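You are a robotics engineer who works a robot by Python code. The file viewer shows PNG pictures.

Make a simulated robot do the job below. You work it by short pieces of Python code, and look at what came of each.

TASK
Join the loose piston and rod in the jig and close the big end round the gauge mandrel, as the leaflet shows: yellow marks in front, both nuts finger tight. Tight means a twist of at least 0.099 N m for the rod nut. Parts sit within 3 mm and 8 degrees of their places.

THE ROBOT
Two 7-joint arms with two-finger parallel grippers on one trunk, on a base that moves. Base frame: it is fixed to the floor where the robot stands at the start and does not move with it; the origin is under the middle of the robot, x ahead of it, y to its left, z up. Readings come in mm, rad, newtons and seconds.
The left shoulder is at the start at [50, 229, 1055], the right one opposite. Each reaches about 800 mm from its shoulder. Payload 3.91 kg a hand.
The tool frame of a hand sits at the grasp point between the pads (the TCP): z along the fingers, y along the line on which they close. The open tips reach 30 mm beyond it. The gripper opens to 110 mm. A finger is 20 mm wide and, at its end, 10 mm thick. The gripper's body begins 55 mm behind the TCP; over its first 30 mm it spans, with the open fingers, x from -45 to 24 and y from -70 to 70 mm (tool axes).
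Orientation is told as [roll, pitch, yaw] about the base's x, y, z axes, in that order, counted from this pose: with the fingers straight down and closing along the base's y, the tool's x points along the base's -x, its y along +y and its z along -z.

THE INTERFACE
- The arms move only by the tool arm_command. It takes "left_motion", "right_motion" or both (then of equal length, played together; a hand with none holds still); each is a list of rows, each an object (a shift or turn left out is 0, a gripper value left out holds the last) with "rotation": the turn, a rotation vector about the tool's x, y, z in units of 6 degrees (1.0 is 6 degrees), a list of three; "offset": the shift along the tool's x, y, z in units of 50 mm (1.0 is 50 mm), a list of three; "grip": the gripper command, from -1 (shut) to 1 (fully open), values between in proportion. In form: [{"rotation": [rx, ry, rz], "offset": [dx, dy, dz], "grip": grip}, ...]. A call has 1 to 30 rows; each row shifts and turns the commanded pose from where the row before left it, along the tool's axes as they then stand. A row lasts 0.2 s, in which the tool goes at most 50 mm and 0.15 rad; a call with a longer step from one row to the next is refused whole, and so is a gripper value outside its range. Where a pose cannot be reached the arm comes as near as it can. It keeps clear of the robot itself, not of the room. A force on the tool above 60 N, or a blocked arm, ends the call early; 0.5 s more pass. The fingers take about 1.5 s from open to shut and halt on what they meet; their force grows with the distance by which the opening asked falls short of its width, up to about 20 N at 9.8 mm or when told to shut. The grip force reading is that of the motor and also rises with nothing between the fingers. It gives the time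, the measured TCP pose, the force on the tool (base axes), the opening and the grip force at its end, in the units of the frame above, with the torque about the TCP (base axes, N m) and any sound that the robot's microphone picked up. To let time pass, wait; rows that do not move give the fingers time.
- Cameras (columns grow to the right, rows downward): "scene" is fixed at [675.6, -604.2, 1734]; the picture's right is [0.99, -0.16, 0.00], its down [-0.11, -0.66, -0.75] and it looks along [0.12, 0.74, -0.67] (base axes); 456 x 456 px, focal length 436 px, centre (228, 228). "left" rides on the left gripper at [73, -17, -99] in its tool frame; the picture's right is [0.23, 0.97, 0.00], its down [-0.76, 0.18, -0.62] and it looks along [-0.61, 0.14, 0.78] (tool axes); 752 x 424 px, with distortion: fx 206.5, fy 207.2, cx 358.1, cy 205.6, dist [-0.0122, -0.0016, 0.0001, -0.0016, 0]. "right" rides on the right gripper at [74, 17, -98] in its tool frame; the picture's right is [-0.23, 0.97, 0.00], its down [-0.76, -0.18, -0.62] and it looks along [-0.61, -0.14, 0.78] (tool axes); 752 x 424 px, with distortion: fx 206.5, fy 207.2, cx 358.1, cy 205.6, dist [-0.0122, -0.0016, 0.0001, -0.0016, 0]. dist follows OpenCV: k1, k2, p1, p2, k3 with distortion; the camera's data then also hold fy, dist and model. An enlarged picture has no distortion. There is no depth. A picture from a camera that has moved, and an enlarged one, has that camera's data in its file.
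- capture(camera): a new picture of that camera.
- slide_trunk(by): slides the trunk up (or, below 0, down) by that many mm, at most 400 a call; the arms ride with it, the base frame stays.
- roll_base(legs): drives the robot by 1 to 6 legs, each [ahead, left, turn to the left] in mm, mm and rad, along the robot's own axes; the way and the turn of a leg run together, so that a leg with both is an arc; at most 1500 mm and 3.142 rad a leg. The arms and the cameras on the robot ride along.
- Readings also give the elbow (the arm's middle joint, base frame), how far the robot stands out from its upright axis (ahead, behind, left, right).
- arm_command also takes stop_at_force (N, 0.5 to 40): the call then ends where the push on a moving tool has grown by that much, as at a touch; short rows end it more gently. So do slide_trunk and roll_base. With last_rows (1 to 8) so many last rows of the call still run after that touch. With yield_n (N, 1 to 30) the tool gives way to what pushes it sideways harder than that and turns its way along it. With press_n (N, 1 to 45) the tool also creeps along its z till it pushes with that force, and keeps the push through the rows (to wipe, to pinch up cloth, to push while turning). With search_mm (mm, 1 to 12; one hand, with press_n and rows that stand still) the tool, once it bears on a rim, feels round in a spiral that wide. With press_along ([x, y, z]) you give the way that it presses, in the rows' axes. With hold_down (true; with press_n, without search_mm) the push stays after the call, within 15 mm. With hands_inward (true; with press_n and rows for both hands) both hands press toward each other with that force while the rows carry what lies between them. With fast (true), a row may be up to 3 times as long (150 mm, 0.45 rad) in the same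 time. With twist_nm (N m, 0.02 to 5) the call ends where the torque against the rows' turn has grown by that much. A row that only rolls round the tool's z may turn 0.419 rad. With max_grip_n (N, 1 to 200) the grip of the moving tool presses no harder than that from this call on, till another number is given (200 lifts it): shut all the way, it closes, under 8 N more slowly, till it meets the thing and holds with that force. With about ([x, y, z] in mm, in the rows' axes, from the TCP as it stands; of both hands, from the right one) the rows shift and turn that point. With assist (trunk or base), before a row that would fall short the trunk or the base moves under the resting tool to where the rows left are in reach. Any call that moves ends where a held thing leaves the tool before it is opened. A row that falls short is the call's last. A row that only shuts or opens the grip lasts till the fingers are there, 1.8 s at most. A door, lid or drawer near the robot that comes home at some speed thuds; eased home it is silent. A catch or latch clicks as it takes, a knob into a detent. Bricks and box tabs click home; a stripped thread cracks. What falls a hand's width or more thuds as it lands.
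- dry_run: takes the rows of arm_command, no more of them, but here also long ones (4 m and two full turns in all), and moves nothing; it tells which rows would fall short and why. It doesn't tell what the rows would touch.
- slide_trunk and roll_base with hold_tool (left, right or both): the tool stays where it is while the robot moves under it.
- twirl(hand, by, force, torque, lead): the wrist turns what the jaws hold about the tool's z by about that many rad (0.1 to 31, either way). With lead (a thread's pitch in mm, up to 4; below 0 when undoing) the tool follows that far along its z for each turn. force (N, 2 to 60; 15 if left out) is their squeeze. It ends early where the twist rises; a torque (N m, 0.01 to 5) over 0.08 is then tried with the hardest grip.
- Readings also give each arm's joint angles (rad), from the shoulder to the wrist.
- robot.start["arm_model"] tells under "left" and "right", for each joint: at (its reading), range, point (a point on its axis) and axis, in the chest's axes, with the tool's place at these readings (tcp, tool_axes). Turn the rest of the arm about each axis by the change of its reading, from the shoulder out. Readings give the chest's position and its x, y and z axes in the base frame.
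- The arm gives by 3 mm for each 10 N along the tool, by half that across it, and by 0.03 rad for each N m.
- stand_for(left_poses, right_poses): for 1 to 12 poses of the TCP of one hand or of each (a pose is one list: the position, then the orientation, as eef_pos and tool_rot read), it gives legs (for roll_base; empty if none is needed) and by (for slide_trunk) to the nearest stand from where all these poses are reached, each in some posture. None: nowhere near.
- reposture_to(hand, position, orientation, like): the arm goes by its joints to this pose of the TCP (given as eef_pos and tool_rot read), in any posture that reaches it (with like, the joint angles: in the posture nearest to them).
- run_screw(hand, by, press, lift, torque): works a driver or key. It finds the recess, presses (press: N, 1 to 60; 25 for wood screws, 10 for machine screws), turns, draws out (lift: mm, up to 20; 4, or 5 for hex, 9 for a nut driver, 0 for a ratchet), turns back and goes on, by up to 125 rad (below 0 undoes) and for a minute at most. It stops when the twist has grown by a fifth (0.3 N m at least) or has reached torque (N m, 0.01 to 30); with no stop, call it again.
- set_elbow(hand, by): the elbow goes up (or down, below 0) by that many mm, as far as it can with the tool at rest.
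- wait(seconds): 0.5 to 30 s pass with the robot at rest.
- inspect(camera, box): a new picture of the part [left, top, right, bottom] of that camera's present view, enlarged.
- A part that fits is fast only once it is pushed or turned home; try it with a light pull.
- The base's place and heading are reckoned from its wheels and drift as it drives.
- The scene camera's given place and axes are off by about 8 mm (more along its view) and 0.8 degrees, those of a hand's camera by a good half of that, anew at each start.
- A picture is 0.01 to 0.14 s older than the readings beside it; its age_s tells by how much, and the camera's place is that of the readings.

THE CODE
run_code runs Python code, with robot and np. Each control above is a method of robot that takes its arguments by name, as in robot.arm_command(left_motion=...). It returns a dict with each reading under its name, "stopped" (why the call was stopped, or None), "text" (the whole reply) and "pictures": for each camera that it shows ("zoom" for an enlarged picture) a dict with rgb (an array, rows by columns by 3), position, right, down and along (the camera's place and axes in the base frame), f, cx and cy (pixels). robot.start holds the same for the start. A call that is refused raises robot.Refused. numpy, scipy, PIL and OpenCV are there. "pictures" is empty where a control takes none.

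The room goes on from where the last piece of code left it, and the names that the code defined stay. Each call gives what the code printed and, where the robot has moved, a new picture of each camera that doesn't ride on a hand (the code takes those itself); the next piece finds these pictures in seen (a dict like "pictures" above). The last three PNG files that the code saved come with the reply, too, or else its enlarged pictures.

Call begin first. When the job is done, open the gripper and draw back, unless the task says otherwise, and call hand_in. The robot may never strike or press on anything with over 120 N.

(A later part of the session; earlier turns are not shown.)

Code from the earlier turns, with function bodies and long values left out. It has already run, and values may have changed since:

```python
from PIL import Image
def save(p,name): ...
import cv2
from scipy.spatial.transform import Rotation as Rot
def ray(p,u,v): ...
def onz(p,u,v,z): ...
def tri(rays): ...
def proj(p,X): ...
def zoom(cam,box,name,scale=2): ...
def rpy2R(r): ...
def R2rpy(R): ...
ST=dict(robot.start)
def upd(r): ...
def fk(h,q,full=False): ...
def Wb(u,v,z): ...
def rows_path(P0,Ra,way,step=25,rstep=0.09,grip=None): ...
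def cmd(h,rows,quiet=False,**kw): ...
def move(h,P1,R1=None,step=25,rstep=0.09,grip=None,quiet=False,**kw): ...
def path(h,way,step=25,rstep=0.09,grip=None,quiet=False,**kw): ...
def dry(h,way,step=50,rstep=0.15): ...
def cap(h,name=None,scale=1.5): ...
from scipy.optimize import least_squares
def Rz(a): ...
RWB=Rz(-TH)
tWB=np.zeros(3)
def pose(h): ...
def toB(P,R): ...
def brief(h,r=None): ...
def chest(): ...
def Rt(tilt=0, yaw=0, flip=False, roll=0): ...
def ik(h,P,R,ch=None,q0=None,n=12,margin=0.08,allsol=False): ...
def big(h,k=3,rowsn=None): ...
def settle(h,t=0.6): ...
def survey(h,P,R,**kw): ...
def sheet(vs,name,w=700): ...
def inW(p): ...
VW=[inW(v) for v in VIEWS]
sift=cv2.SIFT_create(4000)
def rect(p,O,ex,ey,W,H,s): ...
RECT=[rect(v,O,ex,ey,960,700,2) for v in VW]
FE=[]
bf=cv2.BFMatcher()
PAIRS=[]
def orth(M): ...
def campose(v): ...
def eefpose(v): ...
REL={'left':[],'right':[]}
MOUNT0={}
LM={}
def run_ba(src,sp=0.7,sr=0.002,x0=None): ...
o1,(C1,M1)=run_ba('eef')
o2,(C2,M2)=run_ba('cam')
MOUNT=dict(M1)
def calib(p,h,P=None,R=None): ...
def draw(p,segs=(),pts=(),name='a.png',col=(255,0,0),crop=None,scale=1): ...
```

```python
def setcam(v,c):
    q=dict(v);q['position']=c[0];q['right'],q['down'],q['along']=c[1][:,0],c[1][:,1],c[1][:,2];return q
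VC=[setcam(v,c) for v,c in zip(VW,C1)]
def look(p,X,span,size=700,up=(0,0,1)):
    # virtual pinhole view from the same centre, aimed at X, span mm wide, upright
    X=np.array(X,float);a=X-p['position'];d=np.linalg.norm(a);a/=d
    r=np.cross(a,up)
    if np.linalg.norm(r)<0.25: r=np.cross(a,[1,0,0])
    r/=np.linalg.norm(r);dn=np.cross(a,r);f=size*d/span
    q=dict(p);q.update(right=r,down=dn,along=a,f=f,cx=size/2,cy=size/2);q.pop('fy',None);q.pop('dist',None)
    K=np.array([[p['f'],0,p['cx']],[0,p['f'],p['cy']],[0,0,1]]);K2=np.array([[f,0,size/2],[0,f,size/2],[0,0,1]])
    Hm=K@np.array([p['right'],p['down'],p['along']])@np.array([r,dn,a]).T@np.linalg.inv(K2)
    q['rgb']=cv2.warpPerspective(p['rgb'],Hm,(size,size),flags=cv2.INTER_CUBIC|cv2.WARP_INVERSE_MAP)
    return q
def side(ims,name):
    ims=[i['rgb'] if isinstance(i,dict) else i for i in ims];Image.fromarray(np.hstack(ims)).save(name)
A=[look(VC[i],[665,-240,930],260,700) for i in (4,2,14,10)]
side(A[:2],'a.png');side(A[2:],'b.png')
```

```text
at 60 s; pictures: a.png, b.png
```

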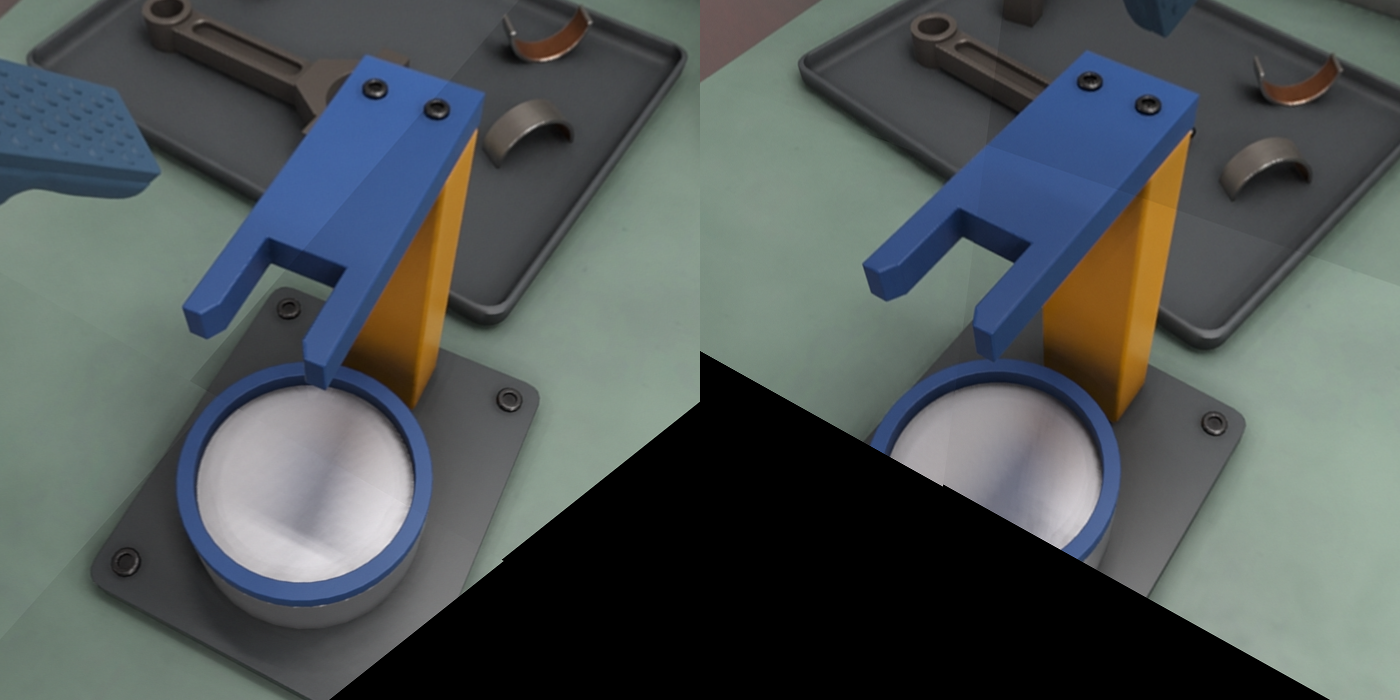

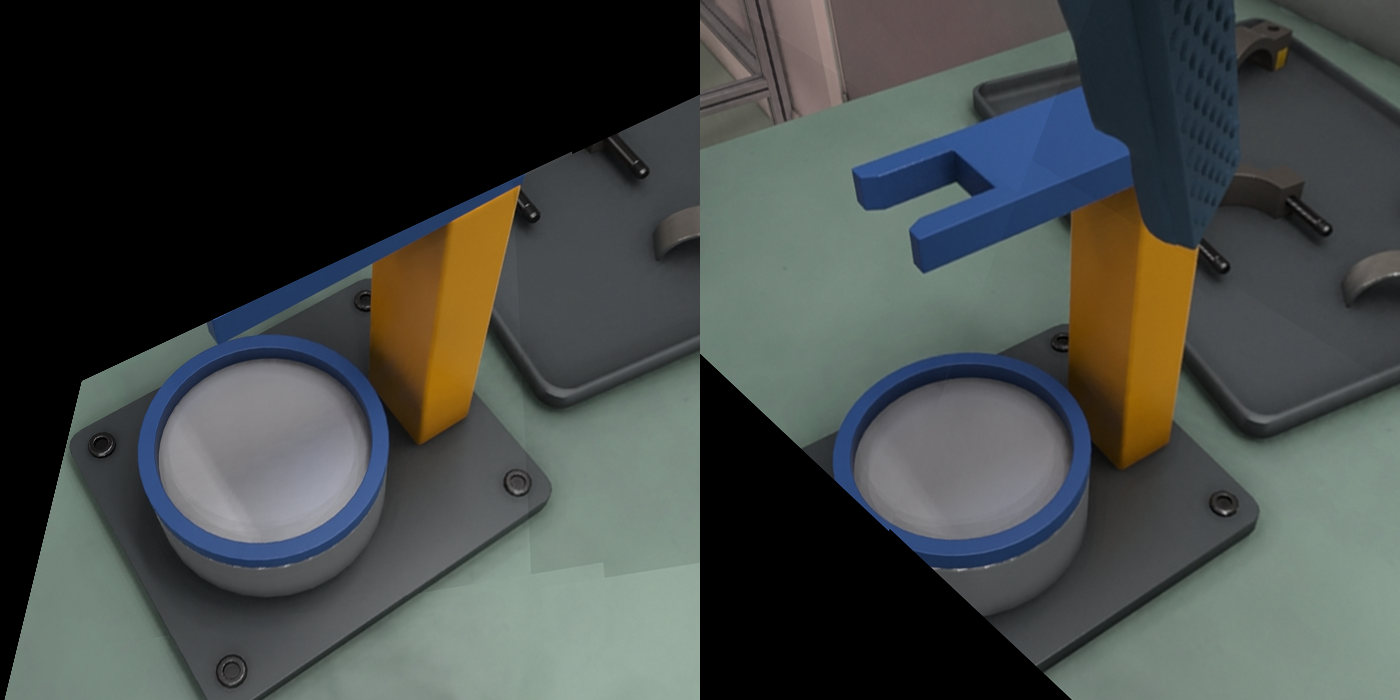

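```python
cl={'sL':[(0,375,88),(1,389,80)],'sR':[(0,436,108),(1,448,104)],'rL':[(0,363,55),(1,386,50)],'rR':[(0,485,93),(1,499,95)],
'slL':[(0,268,238),(1,260,207),(3,254,151)],'slR':[(0,347,267),(1,333,243),(3,295,188)],'pL':[(0,183,306),(1,163,263),(3,153,168)],'pR':[(0,324,367),(1,291,333),(3,220,242)],
'FL':[(0,125,561),(2,101,444)],'RL':[(0,288,307),(2,366,299),(3,364,341)],'RR':[(0,509,399),(1,514,423),(2,517,482),(3,524,503)]}
for k,c in cl.items(): print(k,tri([ray(A[i],u,v) for i,u,v in c]))
print('ring',tri([ray(A[0],305,482),ray(A[2],264,447),ray(A[3],262,453)]))
```

```text
sL (array([ 696.12, -233.22, 1025.24]), [0.19, 0.19])
sR (array([ 698.85, -251.55, 1022.72]), [0.24, 0.24])
rL (array([ 713.84, -221.32, 1020.36]), [0.49, 0.49])
rR (array([ 710.86, -262.04, 1022.64]), [0.07, 0.07])
slL (array([ 637.45, -229.67, 1020.53]), [0.84, 0.49, 0.37])
slR (array([ 637.04, -252.85, 1021.11]), [0.5, 0.34, 0.16])
pL (array([ 608.82, -221.49, 1021.18]), [0.74, 0.27, 0.52])
pR (array([ 608.9 , -260.15, 1019.96]), [0.76, 0.73, 0.2])
FL (array([ 573.06, -182.55,  860.39]), [0.13, 0.13])
RL (array([ 712.8 , -183.53,  860.89]), [0.3, 0.17, 0.47])
RR (array([ 710.95, -298.12,  861.7 ]), [0.21, 0.2, 0.16, 0.21])
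ring (array([ 622.87, -241.98,  900.25]), [1.27, 0.71, 0.8])
at 60 s; pictures: none, as the robot has not moved
```

```python
from scipy.ndimage import map_coordinates
def seg(a,b,ds=3.,trim=1.0):
    a=np.array(a,float);b=np.array(b,float);L=np.linalg.norm(b-a);t=(b-a)/L
    return a,b
def S_(a,b,n=8):
    a=np.array(a,float);b=np.array(b,float);s=np.linspace(0.12,0.88,n)[:,None]
    return a+(b-a)*s,np.tile((b-a)/np.linalg.norm(b-a),(n,1))
def C_(c,r,e1=(1,0,0),e2=(0,1,0),a0=0,a1=360,n=36):
    t=np.radians(np.linspace(a0,a1,n,endpoint=(a1-a0)!=360))[:,None];e1=np.array(e1,float);e2=np.array(e2,float)
    return np.array(c,float)+r*(np.cos(t)*e1+np.sin(t)*e2),-np.sin(t)*e1+np.cos(t)*e2
def cat(es,R=np.eye(3),t=np.zeros(3)):
    return np.vstack([e[0] for e in es])@R.T+t,np.vstack([e[1] for e in es])@R.T
def findedges(p,X,T,rad,minc=6,blur=0.8):
    if '_bl' not in p or p.get('_blk')!=(id(p['rgb']),blur):
        p['_bl']=cv2.GaussianBlur(p['rgb'].astype(np.float32),(0,0),blur);p['_blk']=(id(p['rgb']),blur)
    im=p['_bl'];uv=proj(p,X);t=proj(p,X+0.1*T)-uv;t/=np.linalg.norm(t,axis=1,keepdims=True)+1e-12;n=np.c_[-t[:,1],t[:,0]]
    s=np.arange(-rad-1,rad+1.01,0.5);prof=0
    for o in (-1.5,0,1.5):
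        Q=uv[:,None]+n[:,None]*s[None,:,None]+t[:,None]*o
        prof=prof+np.stack([map_coordinates(im[...,c],[Q[...,1],Q[...,0]],order=1) for c in range(3)],-1)/3
    g=np.linalg.norm(prof[:,2:]-prof[:,:-2],axis=-1);sm=s[1:-1]
    w=g*np.exp(-0.5*(sm/rad)**2);k=np.argmax(w[:,1:-1],1)+1;i=np.arange(len(X))
    a,b,c=g[i,k-1],g[i,k],g[i,k+1];den=a-2*b+c
    off=sm[k]+np.clip(np.where(den<-1e-6,0.25*(a-c)/np.where(den<-1e-6,den,-1),0),-.5,.5)
    H,W=im.shape[:2]
    ok=(b>minc)&(b>=a)&(b>=c)&(uv[:,0]>rad+3)&(uv[:,0]<W-rad-3)&(uv[:,1]>rad+3)&(uv[:,1]<H-rad-3)&((X-p['position'])@p['along']>20)&(prof.sum(-1).min(1)>3)
    return ok,uv+n*off[:,None],n
def handmask(p,X,gap=110):
    # True where the own gripper hides the point
    h=p['hand'];t,Rm=MOUNT[h];Rc=np.array([p['right'],p['down'],p['along']]).T;R=Rc@Rm.T
    d=(X-p['position'])@R;hid=np.zeros(len(X),bool)
    for lo,hi in [((-11,gap/2-1,-60),(11,gap/2+11,31)),((-11,-gap/2-11,-60),(11,-gap/2+1,31)),((-11,gap/2,-60),(11,gap/2+20,10)),((-11,-gap/2-20,-60),(11,-gap/2,10)),((-45,-85,-150),(25,85,-53))]:
        with np.errstate(all='ignore'):
            a=(np.array(lo)-t)/d;b=(np.array(hi)-t)/d
        t0=np.minimum(a,b).max(1);t1=np.maximum(a,b).min(1);hid|=(t0<t1)&(t0<1)&(t1>0)
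    return hid
JN=['u','v','yaw','zr','Ri','Ro','zf','hw','rear','tip','sb','sw']
def jigedges(j):
    u,v,yaw,zr,Ri,Ro,zf,hw,rear,tip,sb,sw=j
    es=[C_((0,0,zr),Ri),C_((0,0,zr),Ro),S_((tip,hw,zf),(rear,hw,zf),12),S_((tip,-hw,zf),(rear,-hw,zf),12),S_((rear,-hw,zf),(rear,hw,zf)),S_((sb,-sw,zf),(sb,sw,zf),6),S_((tip+3,sw,zf),(sb,sw,zf),6),S_((tip+3,-sw,zf),(sb,-sw,zf),6),S_((tip,hw,zf),(tip,sw+3,zf),2),S_((tip,-hw,zf),(tip,-sw-3,zf),2)]
    return cat(es,Rz(yaw/1000),np.array([u,v,0]))
J0=np.array([622.9,-241.3,-5,900.3,42,49,1021,20,89,-14,14.3,11.6])
def dots(p,X,name=None,col=(255,0,0),im=None):
    im=p['rgb'].copy() if im is None else im
    for u in proj(p,X):
        if np.all(np.abs(u)<1e4): cv2.circle(im,tuple(np.round(u*16).astype(int).tolist()),20,col,-1,cv2.LINE_AA,4)
    if name: Image.fromarray(im).save(name)
    return im
side([dots(A[i],jigedges(J0)[0]) for i in (0,3)],'a.png')
```

```text
at 60 s; pictures: a.png
```

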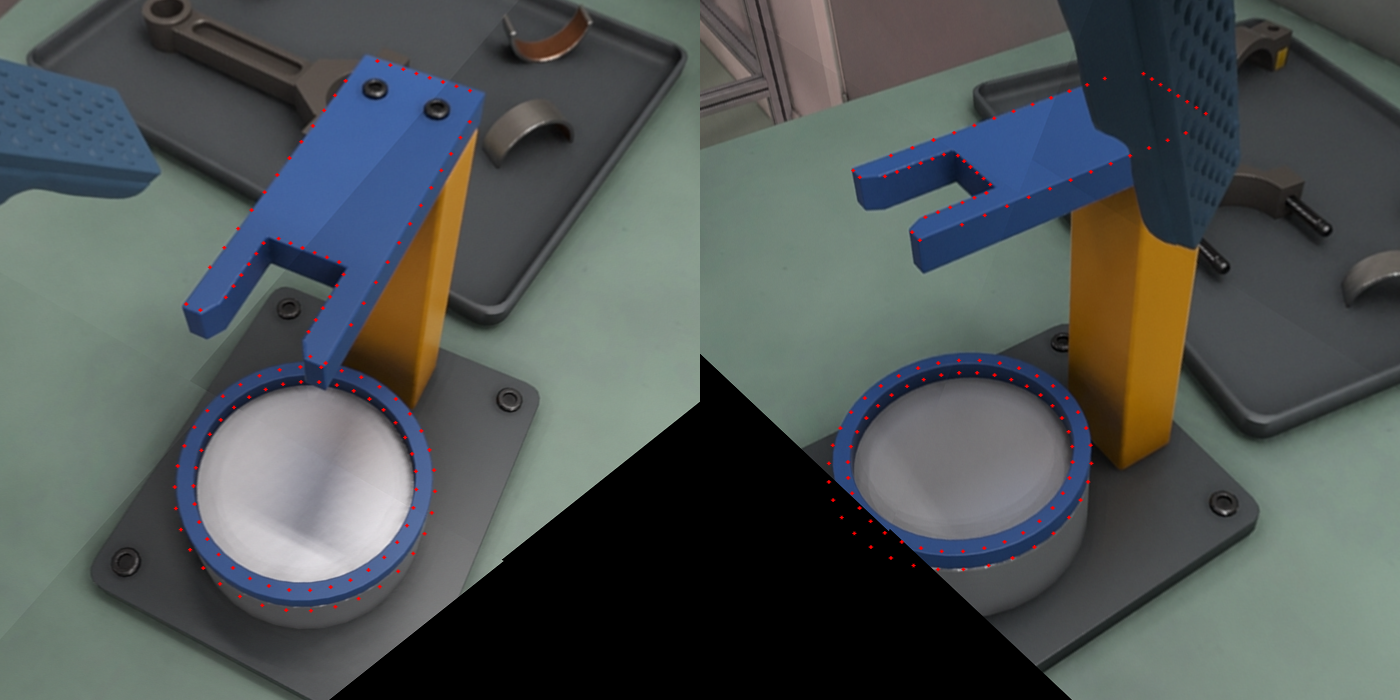

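```python
def meanpose(v):
    P,R=eefpose(v);c,Rc=campose(v);t0,Rm=MOUNT0[v['hand']];R2=Rc@Rm.T;P2=c-R2@t0
    return (P+P2)/2,Rot.from_matrix([R,R2]).mean().as_matrix()
BASE=[meanpose(v) for v in VW];n=len(VW)
I=np.concatenate([[i]*len(A_[:20]) for i,j,A_,B in PAIRS]);Jx=np.concatenate([[j]*len(A_[:20]) for i,j,A_,B in PAIRS])
AA=np.vstack([p[2][:20] for p in PAIRS]);BB=np.vstack([p[3][:20] for p in PAIRS])
def cams(x):
    out=[];E=x[15:15+6*n].reshape(-1,6);RE=Rot.from_rotvec(E[:,3:]/1000).as_matrix()
    MM={h:(MOUNT0[h][0]+m[:3],Rot.from_rotvec(m[3:]/1000).as_matrix()@MOUNT0[h][1]) for h,m in (('left',x[3:9]),('right',x[9:15]))}
    for i,v in enumerate(VW):
        P=BASE[i][0]+E[i,:3];R=RE[i]@BASE[i][1];t,Rm=MM[v['hand']];out.append((P+R@t,R@Rm))
    return out,MM
def fba(x,obs):
    C,_=cams(x);cp=np.array([c[0] for c in C]);cR=np.array([c[1] for c in C])
    nv=np.array([1,x[0],x[1]]);p0=np.array([x[2],-580,950.]);res=[]
    for I_,J_,A_,B in ((I,Jx,AA,BB),(Jx,I,BB,AA)):
        d=np.einsum('nij,nj->ni',cR[I_],A_);X=cp[I_]+d*(((p0-cp[I_])@nv)/(d@nv))[:,None]
        y=np.einsum('nji,nj->ni',cR[J_],X-cp[J_]);res.append(((y[:,:2]/y[:,2:]-B[:,:2])*518/1.4).ravel())
    X,_=jigedges(x[15+6*n:])
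    for i,ok,uv,nn in obs:
        y=(X[ok]-cp[i])@cR[i];q=y[:,:2]/y[:,2:]*VW[i]['f']+[VW[i]['cx'],VW[i]['cy']]
        res.append(((q-uv[ok])*nn[ok]).sum(1)/0.8)
    e=x[15:15+6*n].reshape(-1,6)
    return np.concatenate(res+[(e[:,:3]/0.6).ravel(),(e[:,3:]/1.2).ravel(),x[[3,4,5,9,10,11]]/6,x[[6,7,8,12,13,14]]/8])
J0[3:6]=[906,41,47];J0[7]=19.5
xb=np.r_[(o1.x+o2.x)/2,J0]
for rad in (5,3,2):
    C,_=cams(xb);X,T=jigedges(xb[15+6*n:]);obs=[]
    for i in range(n):
        VC[i].update(position=C[i][0],right=C[i][1][:,0],down=C[i][1][:,1],along=C[i][1][:,2])
        ok,uv,nn=findedges(VC[i],X,T,rad);ok&=~handmask(VC[i],X);obs.append((i,ok,uv,nn))
    o=least_squares(fba,xb,args=(obs,),loss='cauchy',f_scale=2.0,x_scale='jac',max_nfev=10);xb=o.x
    print(rad,o.cost,sum(ob[1].sum() for ob in obs),dict(zip(JN,np.round(xb[15+6*n:],2).tolist())))
print('L',xb[3:9],'R',xb[9:15],np.sqrt((xb[15:15+6*n].reshape(-1,6)**2).mean(0)))
C,MOUNT=cams(xb)
for i in range(n): VC[i].update(position=C[i][0],right=C[i][1][:,0],down=C[i][1][:,1],along=C[i][1][:,2])
JIG=xb[15+6*n:].copy()
A=[look(VC[i],[655,-240,950],220,700) for i in (4,10)]
side([dots(a,jigedges(JIG)[0]) for a in A],'a.png')
```

```text
5 386.45381594179526 889 {'u': 623.61, 'v': -241.13, 'yaw': -6.02, 'zr': 904.26, 'Ri': 41.38, 'Ro': 47.74, 'zf': 1020.56, 'hw': 19.85, 'rear': 90.07, 'tip': -15.41, 'sb': 13.36, 'sw': 11.69}
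3 241.30796212500474 1000 {'u': 623.83, 'v': -240.73, 'yaw': -6.33, 'zr': 903.32, 'Ri': 41.59, 'Ro': 47.95, 'zf': 1020.3, 'hw': 19.94, 'rear': 90.12, 'tip': -15.9, 'sb': 13.1, 'sw': 11.72}
2 224.23158430880875 993 {'u': 623.84, 'v': -240.73, 'yaw': -6.56, 'zr': 903.34, 'Ri': 41.59, 'Ro': 47.95, 'zf': 1020.32, 'hw': 19.93, 'rear': 90.1, 'tip': -15.94, 'sb': 13.06, 'sw': 11.73}
L [ 1.6  -2.06 -0.7   2.29 -5.53 10.09] R [  0.7   -0.05 -11.34   4.17  -8.34   0.23] [0.45 0.33 0.37 0.39 0.58 0.73]
at 60 s; pictures: a.png
```

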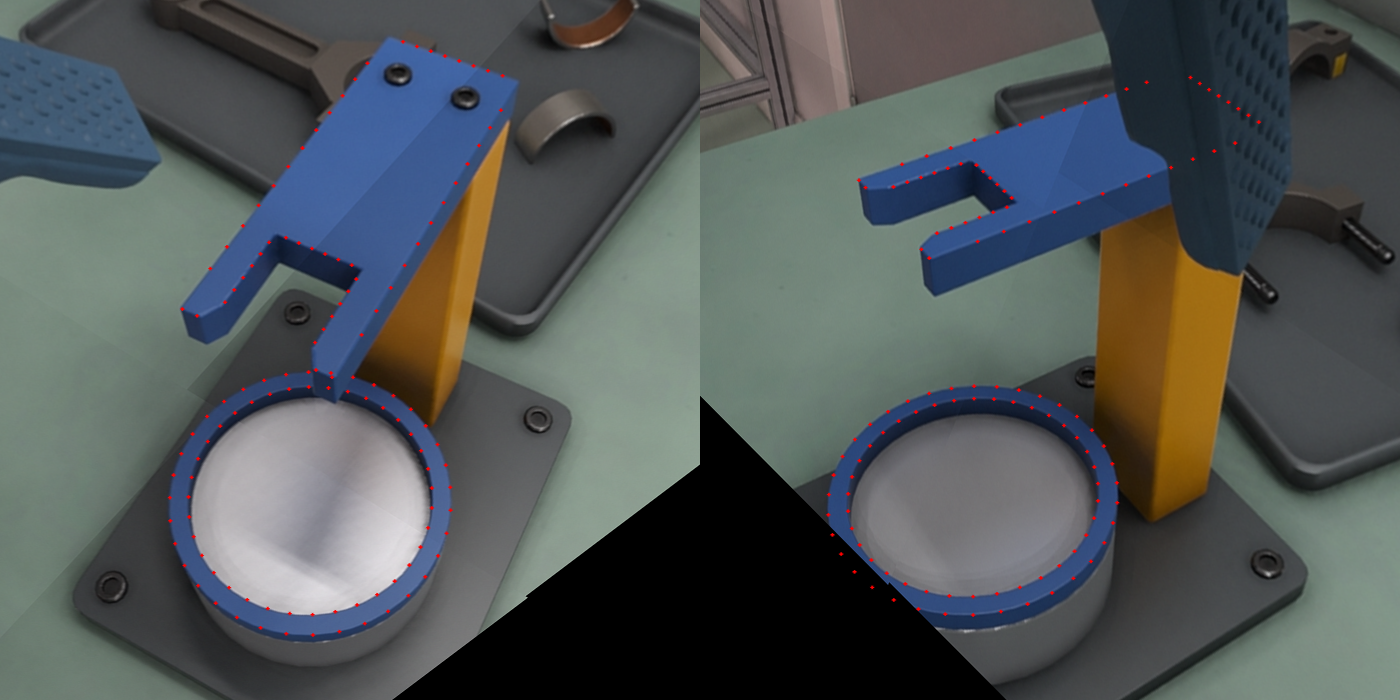

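```python
Rj=Rz(-JIG[2]/1000);tj=-Rj@np.array([JIG[0],JIG[1],0])
RWB=Rj@RWB;tWB=Rj@tWB+tj
for v in VC:
    v['position']=Rj@v['position']+tj
    for k in ('right','down','along'): v[k]=Rj@v[k]
JIG[:3]=0
def fixcam(p,h):
    v=inW(p);v.update(hand=h,eef=np.array(ST[h+'_eef_pos']),rpy=np.array(ST[h+'_tool_rot']))
    P,R=meanpose(v);q=calib(v,h,P,R);q['gap']=ST[h+'_finger_gap'];return q
def native(h):
    # nominal picture geometry at the present pose (no image)
    P,R=pose(h);return calib(dict(f=206.5,fy=207.2,cx=358.1,cy=205.6,dist=np.array([-0.0122,-0.0016,0.0001,-0.0016,0])),h,P,R)
def shot(h,X,span,size=800,raw=False,up=(0,0,1)):
    nv=native(h);X=np.array(X,float);a=X-nv['position'];d=np.linalg.norm(a);a/=d
    e1=np.cross(a,nv['down']);e1/=np.linalg.norm(e1);e2=np.cross(a,e1)
    t=np.linspace(0,2*np.pi,16)[:,None];uv=proj(nv,X+0.6*span*(np.cos(t)*e1+np.sin(t)*e2))
    lo=np.clip(uv.min(0),0,[740,412]);hi=np.clip(uv.max(0),lo+10,[752,424])
    p=fixcam(robot.inspect(camera=h,box=[int(lo[0]),int(lo[1]),int(hi[0]),int(hi[1])])['pictures']['zoom'],h)
    if raw: return p
    q=look(p,X,span,size,up);q['raw']=p;return q
PC=np.array([-60,-180,875.])
A=[look(VC[i],PC,130,700) for i in (3,5,12,14)]
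side(A[:2],'a.png');side(A[2:],'b.png');print(chest())
```

```text
(array([-495.18,  -86.45, 1052.1 ]), array([[ 1.,  0.,  0.],
       [-0.,  1.,  0.],
       [ 0.,  0.,  1.]]))
at 60 s; pictures: a.png, b.png
```

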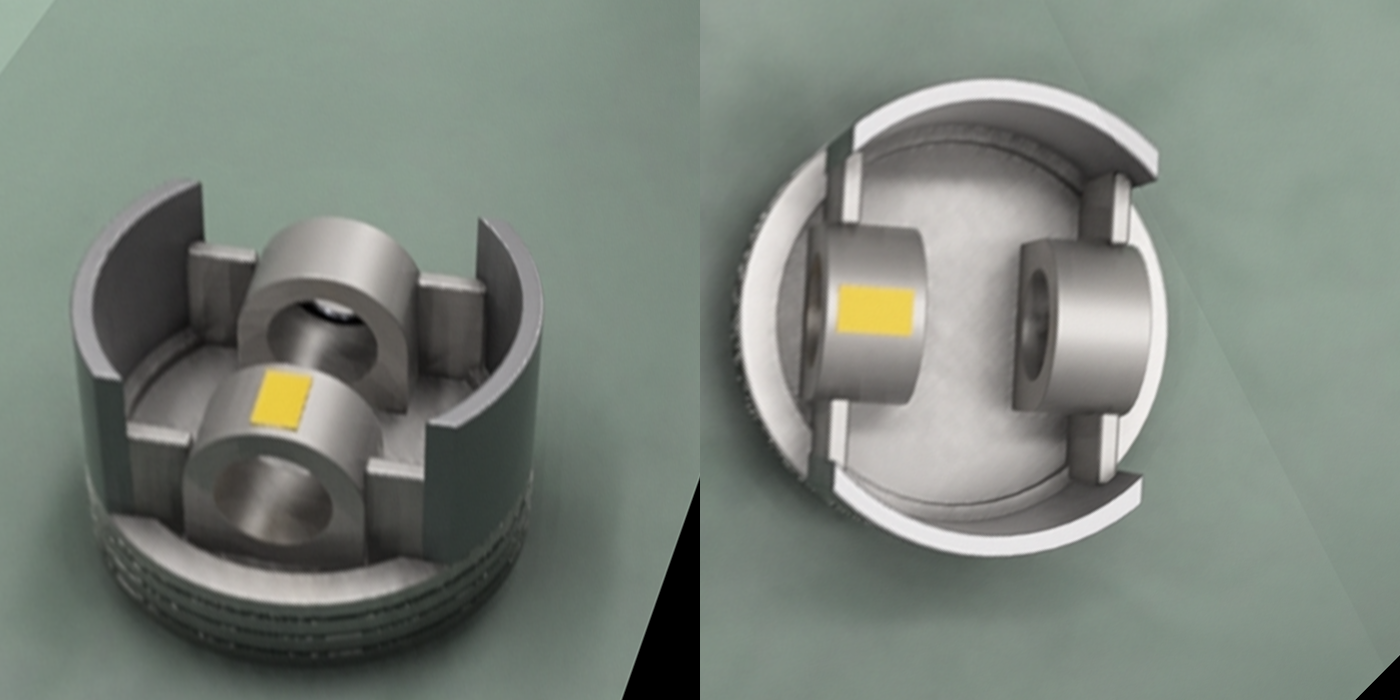

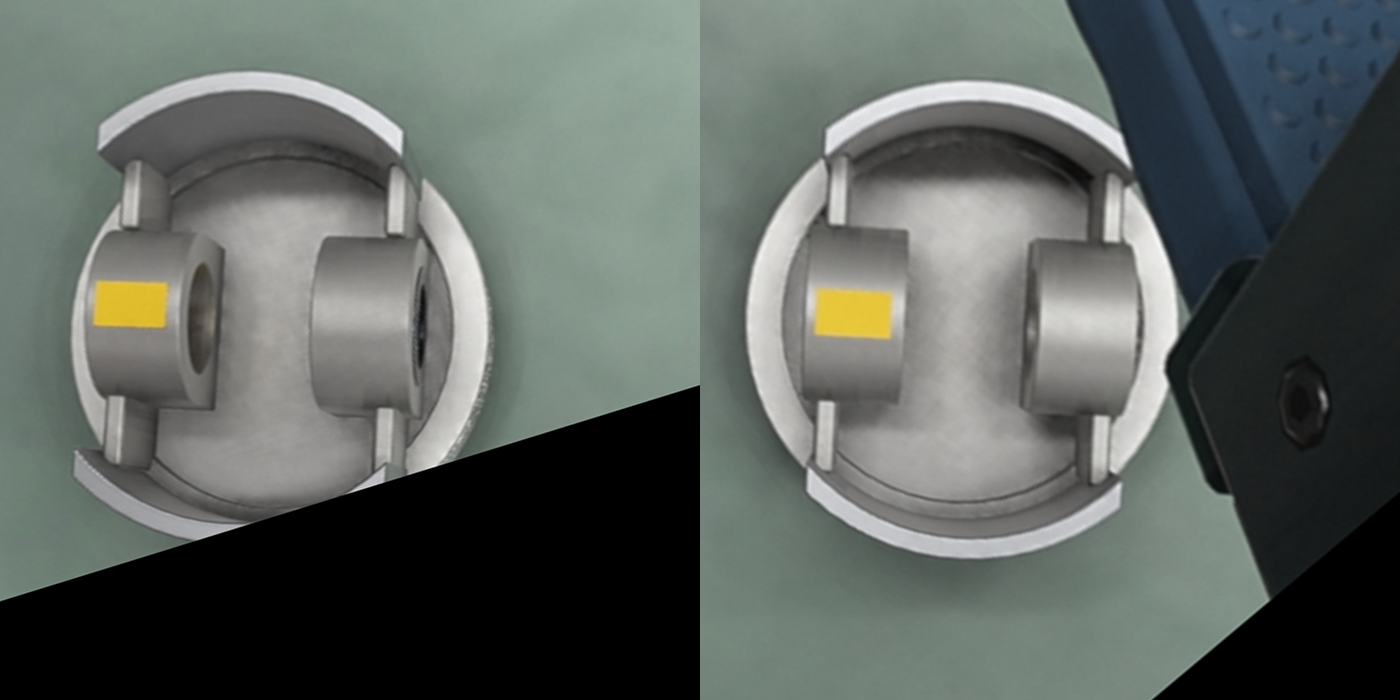

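```python
def tris(A,cl):
    out={}
    for k,c in cl.items():
        out[k],e=tri([ray(A[i],u,v) for i,u,v in c]);print(k,out[k],e)
    return out
o=tris(A,{'fy':[(0,93,377),(1,155,121),(2,98,129),(3,125,128)],'fo':[(0,197,179),(1,458,151),(2,403,130)],'ny':[(0,447,424),(1,135,484),(2,74,472),(3,107,490)],'no':[(0,482,217),(1,441,501),(3,421,506)],
'mark':[(0,281,400),(1,175.5,310),(2,131,304),(3,153,313.5)],'bore':[(0,322,339),(1,337,323)]})
def fit(model,x0,views,rads=(6,4,2),free=None,mask=True,minc=6,prior=None,verbose=True,vis=None):
    x=np.array(x0,float);free=list(range(len(x))) if free is None else list(free)
    for rad in rads:
        X,T=model(x)[:2];obs=[]
        for p in views:
            ok,uv,nn=findedges(p,X,T,rad,minc)
            if mask and 'hand' in p:
                pp=p.get('raw',p);ok&=~handmask(pp,X,pp.get('gap',110))
            if vis is not None: ok&=vis(x,p)
            obs.append((p,ok,uv,nn))
        def f(y):
            z=x.copy();z[free]=y;X=model(z)[0]
            r=[((proj(p,X[ok])-uv[ok])*nn[ok]).sum(1) for p,ok,uv,nn in obs]
            if prior is not None: r.append((z-np.array(x0))[free]/np.array(prior)[free])
            return np.concatenate(r)
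        o=least_squares(f,x[free],loss='cauchy',f_scale=max(0.6,rad/3));x[free]=o.x
    if verbose: print('fit',np.round(x,2).tolist(),'n',len(o.fun),'med',round(float(np.median(np.abs(o.fun))),2))
    return x
def pistonedges(x):
    # frame: origin crown centre, +x toward the rear (unmarked) boss
    u,v,z,yaw,R,Ri,H,c,zp,rb,ro,bi,bo=x
    a=np.degrees(np.arccos(c/R));ai=np.degrees(np.arccos(c/Ri));es=[]
    for s in (0,180):
        es+=[C_((0,0,H),R,a0=s+a+3,a1=s+180-a-3,n=12),C_((0,0,H),Ri,a0=s+ai+3,a1=s+180-ai-3,n=12)]
    for sx in (1,-1):
        for sy in (1,-1): es.append(S_((sx*c,sy*np.sqrt(R*R-c*c),H),(sx*c,sy*np.sqrt(Ri*Ri-c*c),H),3))
        for b in (bi,bo):
            es+=[C_((sx*b,0,zp),ro,(0,1,0),(0,0,1),20,160,8),C_((sx*b,0,zp),rb,(0,1,0),(0,0,1),n=16)]
    return cat(es,Rz(np.radians(yaw)),np.array([u,v,z]))
c=(o['fy']+o['fo']+o['ny']+o['no'])/4;print(c)
```

```text
fy [ -22.56 -139.25  901.06] [0.02, 0.57, 0.77, 0.23]
fo [ -27.06 -192.88  901.96] [2.68, 1.46, 1.27]
ny [ -83.03 -136.16  901.63] [0.62, 0.15, 0.32, 0.46]
no [ -85.22 -189.09  902.8 ] [2.61, 1.25, 1.38]
mark [ -53.58 -143.91  895.57] [0.07, 0.01, 0.06, 0.04]
bore [ -55.27 -176.12  880.64] [0.11, 0.11]
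[ -54.47 -164.34  901.86]
at 60 s; pictures: none, as the robot has not moved
```

```python
px=fit(pistonedges,[-54.3,-164,850.3,-93,40.5,37.3,51.3,27,30.3,10,15.3,12,30],A,rads=(8,5,3),free=[0,1,3,4,5,6,7,8,9,10,11,12],mask=False)
side([dots(a,pistonedges(px)[0]) for a in A[:2]],'a.png')
B=[look(VC[i],[10,0,900],190,700) for i in (14,3)]
def circ(z,r): return C_((0,0,z),r,n=60)[0]
side([dots(b,np.vstack([circ(894.3,41.5),circ(858.3,48)])) for b in B],'b.png')
```

```text
fit [-54.76, -164.35, 850.3, -93.16, 40.66, 37.36, 50.95, 26.77, 29.77, 10.27, 15.6, 11.57, 29.69] n 284 med 0.36
at 60 s; pictures: a.png, b.png
```

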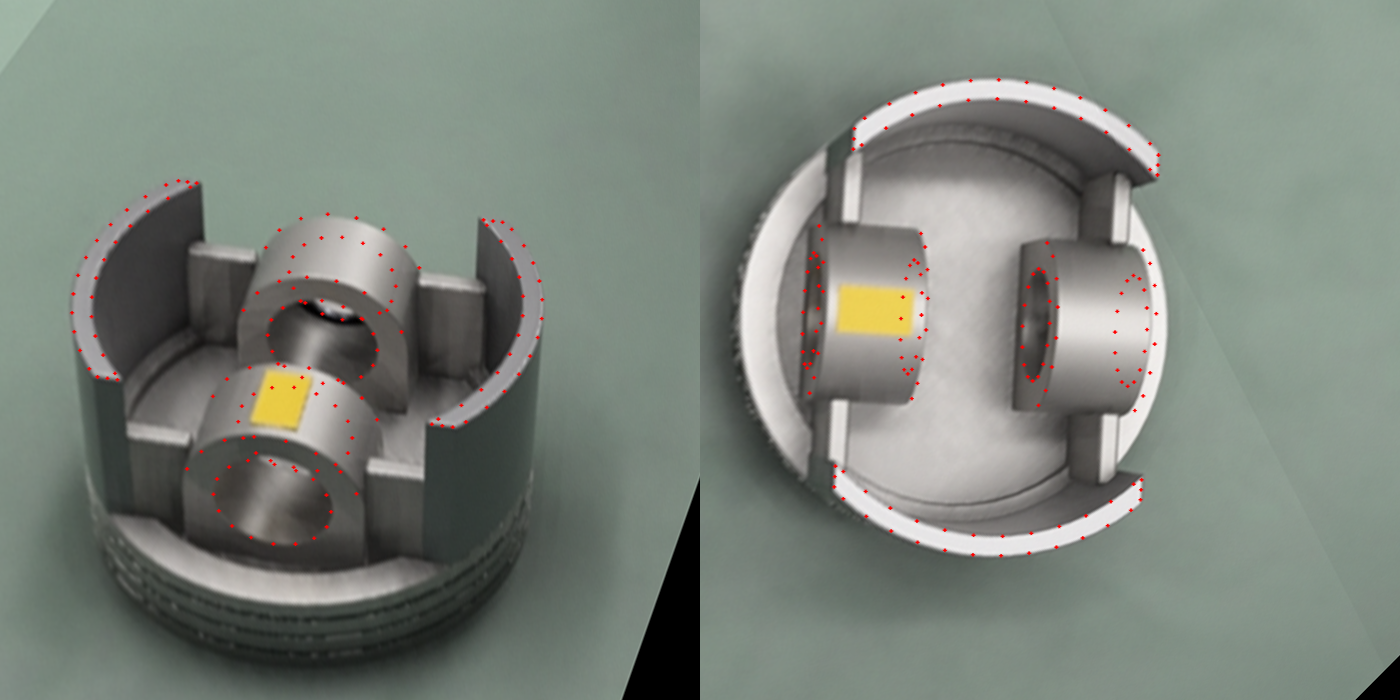

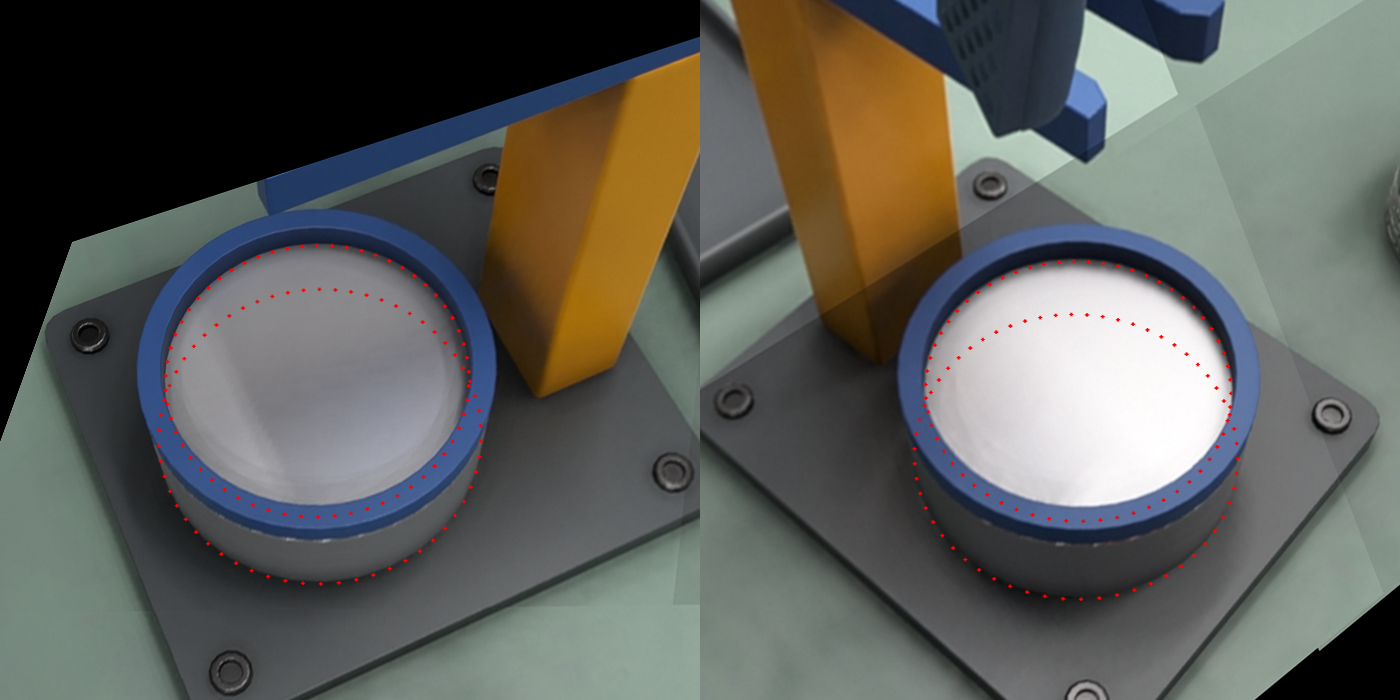

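```python
s=inW(zoom('scene',[0,125,130,235],None,2.5))
P,R=pose('left')
def box(lo,hi):
    c=[np.array([x,y,z],float) for x in (lo[0],hi[0]) for y in (lo[1],hi[1]) for z in (lo[2],hi[2])]
    return [[c[a],c[b]] for a,b in [(0,1),(2,3),(4,5),(6,7),(0,2),(1,3),(4,6),(5,7),(0,4),(1,5),(2,6),(3,7)]]
segs=[[P+R@a for a in e] for e in box((-45,-70,-85),(24,70,-55))+box((-10,55,-55),(10,65,30))+box((-10,-65,-55),(10,-55,30))]
draw(s,segs,[P+R@MOUNT['left'][0]],'a.png');brief('left')
```

```text
left P [ -61.45  178.94 1121.2 ] z [0.754, -0.125, -0.645] y [-0.223, -0.972, -0.073] F [-0.6 -0.1 -0.7] M [-0.002, 0.014, 0.02] gap 109.9 gf 0.1 t 59.9
at 60 s; pictures: a.png
```

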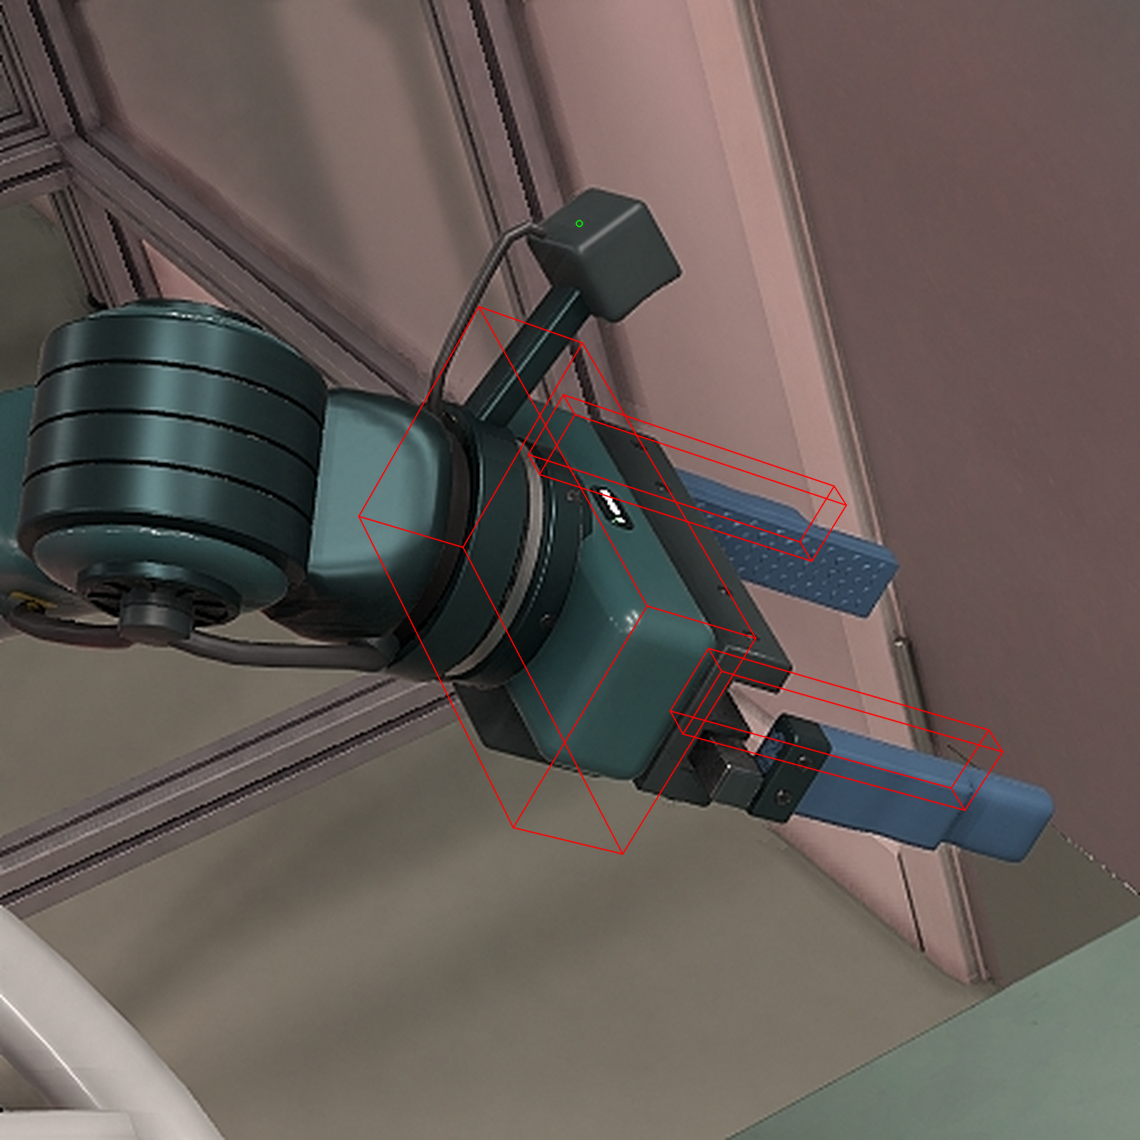

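```python
A=[look(VC[i],[240,130,860],300,1000) for i in (1,17,6)]
for a,nm in zip(A,'abc'): Image.fromarray(a['rgb'][200:800]).save(nm+'.png')
```

```text
at 60 s; pictures: a.png, b.png, c.png
```

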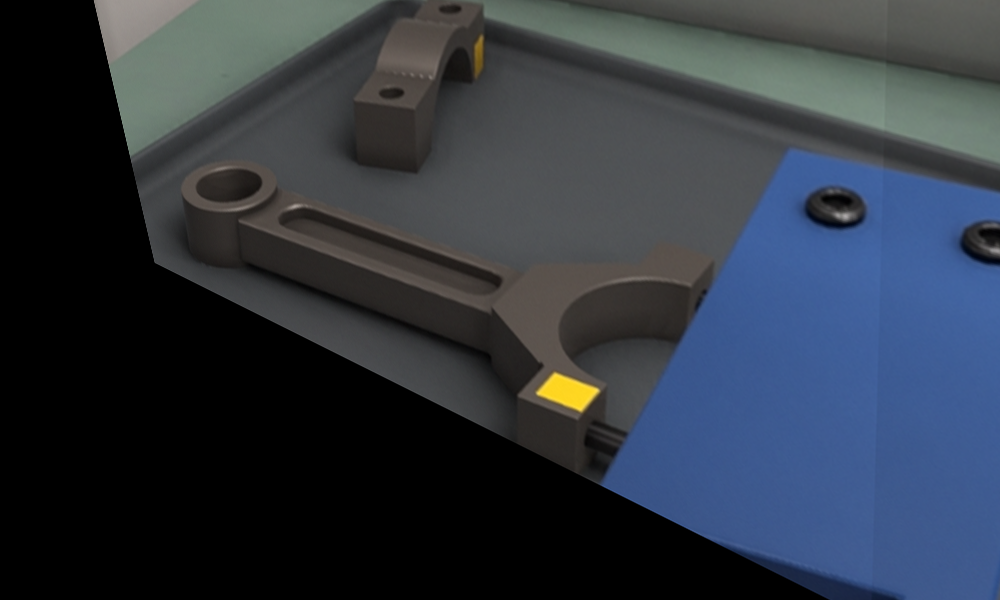

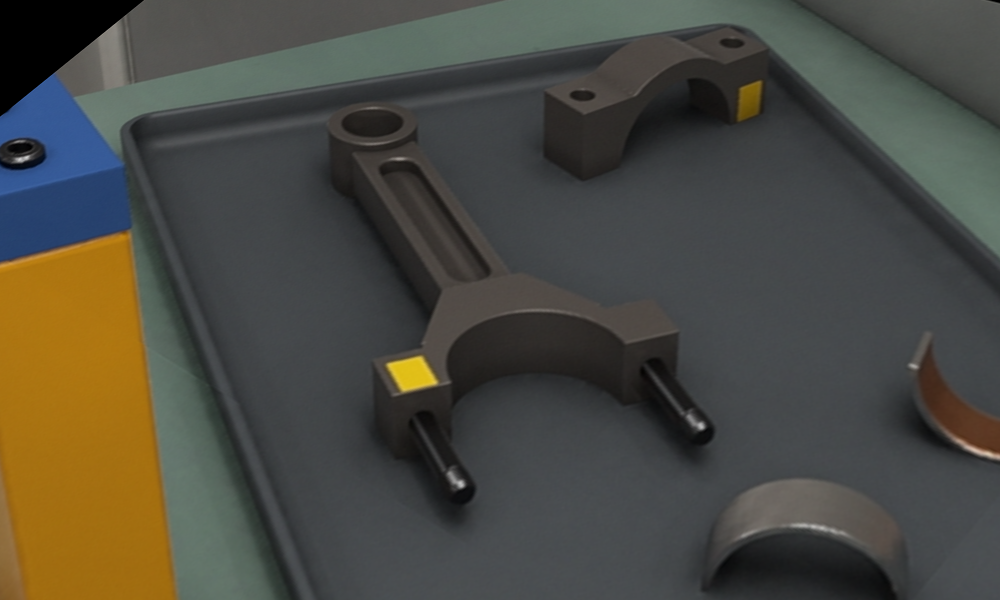

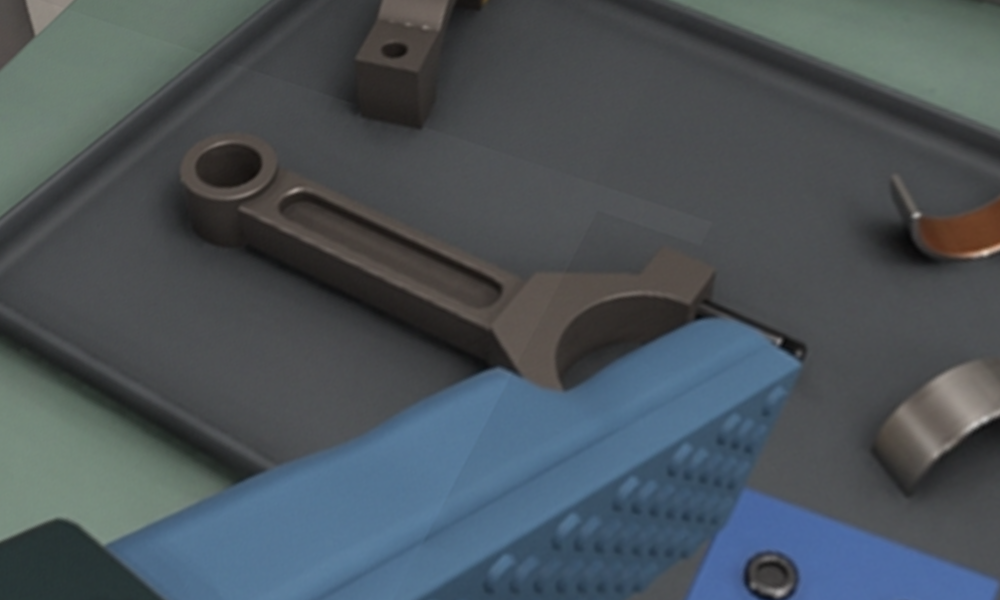

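```python
cl={'small':[(0,229,184),(1,373,123),(2,229,165)],'neckN':[(0,492,311),(1,442,291),(2,492,324)],'neckF':[(0,530,266),(1,519,273),(2,533,273)],
'bossN_low':[(0,518,397),(1,374,360)],'bossN_top':[(0,580,420),(1,388,397)],'bossF_top':[(0,714,261),(1,678,329),(2,716,269)],'bossF_in':[(0,695,290),(1,624,344),(2,693,301)],
'capholeN':[(0,391,92),(1,583,95),(2,394,50)],'capholeF':[(0,450,9),(1,732,43)],'capNL':[(0,354,99),(1,545,91),(2,355,62)],'capNR':[(0,416,106),(1,583,116),(2,420,70)],'capNRb':[(0,418,171),(1,584,179),(2,420,127)]}
o=tris(A,{k:[(i,u,v+200) for i,u,v in c] for k,c in cl.items()})
print('bolt tips',onz(A[1],461,691,863.5),onz(A[1],700,632,863.5))
B=[look(VC[i],[180,-355,870],240,700) for i in (8,17,11,10)]
side(B[:2],'a.png');side(B[2:],'b.png')
Cc=[look(VC[i],[275,-5,865],160,460) for i in (17,4,14)]
side(Cc,'c.png')
```

```text
small [243.07 224.72 875.02] [0.31, 0.21, 0.17]
neckN [217.37 122.36 874.68] [0.79, 0.41, 1.06]
neckF [241.32 120.53 874.54] [0.46, 0.11, 0.56]
bossN_low [185.09 100.68 874.53] [0.16, 0.16]
bossN_top [180.37  81.51 876.57] [0.22, 0.22]
bossF_top [264.91  72.22 875.47] [0.7, 0.53, 0.27]
bossF_in [248.56  73.2  875.9 ] [1.02, 0.48, 1.23]
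capholeN [310.53 201.78 879.18] [0.33, 0.13, 0.31]
capholeF [377.91 211.41 879.14] [0.1, 0.1]
capNL [300.64 210.82 878.98] [0.72, 0.36, 0.85]
capNR [303.18 188.52 880.11] [0.62, 0.91, 0.34]
capNRb [304.78 189.94 854.04] [0.26, 0.02, 0.28]
bolt tips [186.4   51.88 863.5 ] [254.1   43.47 863.5 ]
at 60 s; pictures: a.png, b.png, c.png
```

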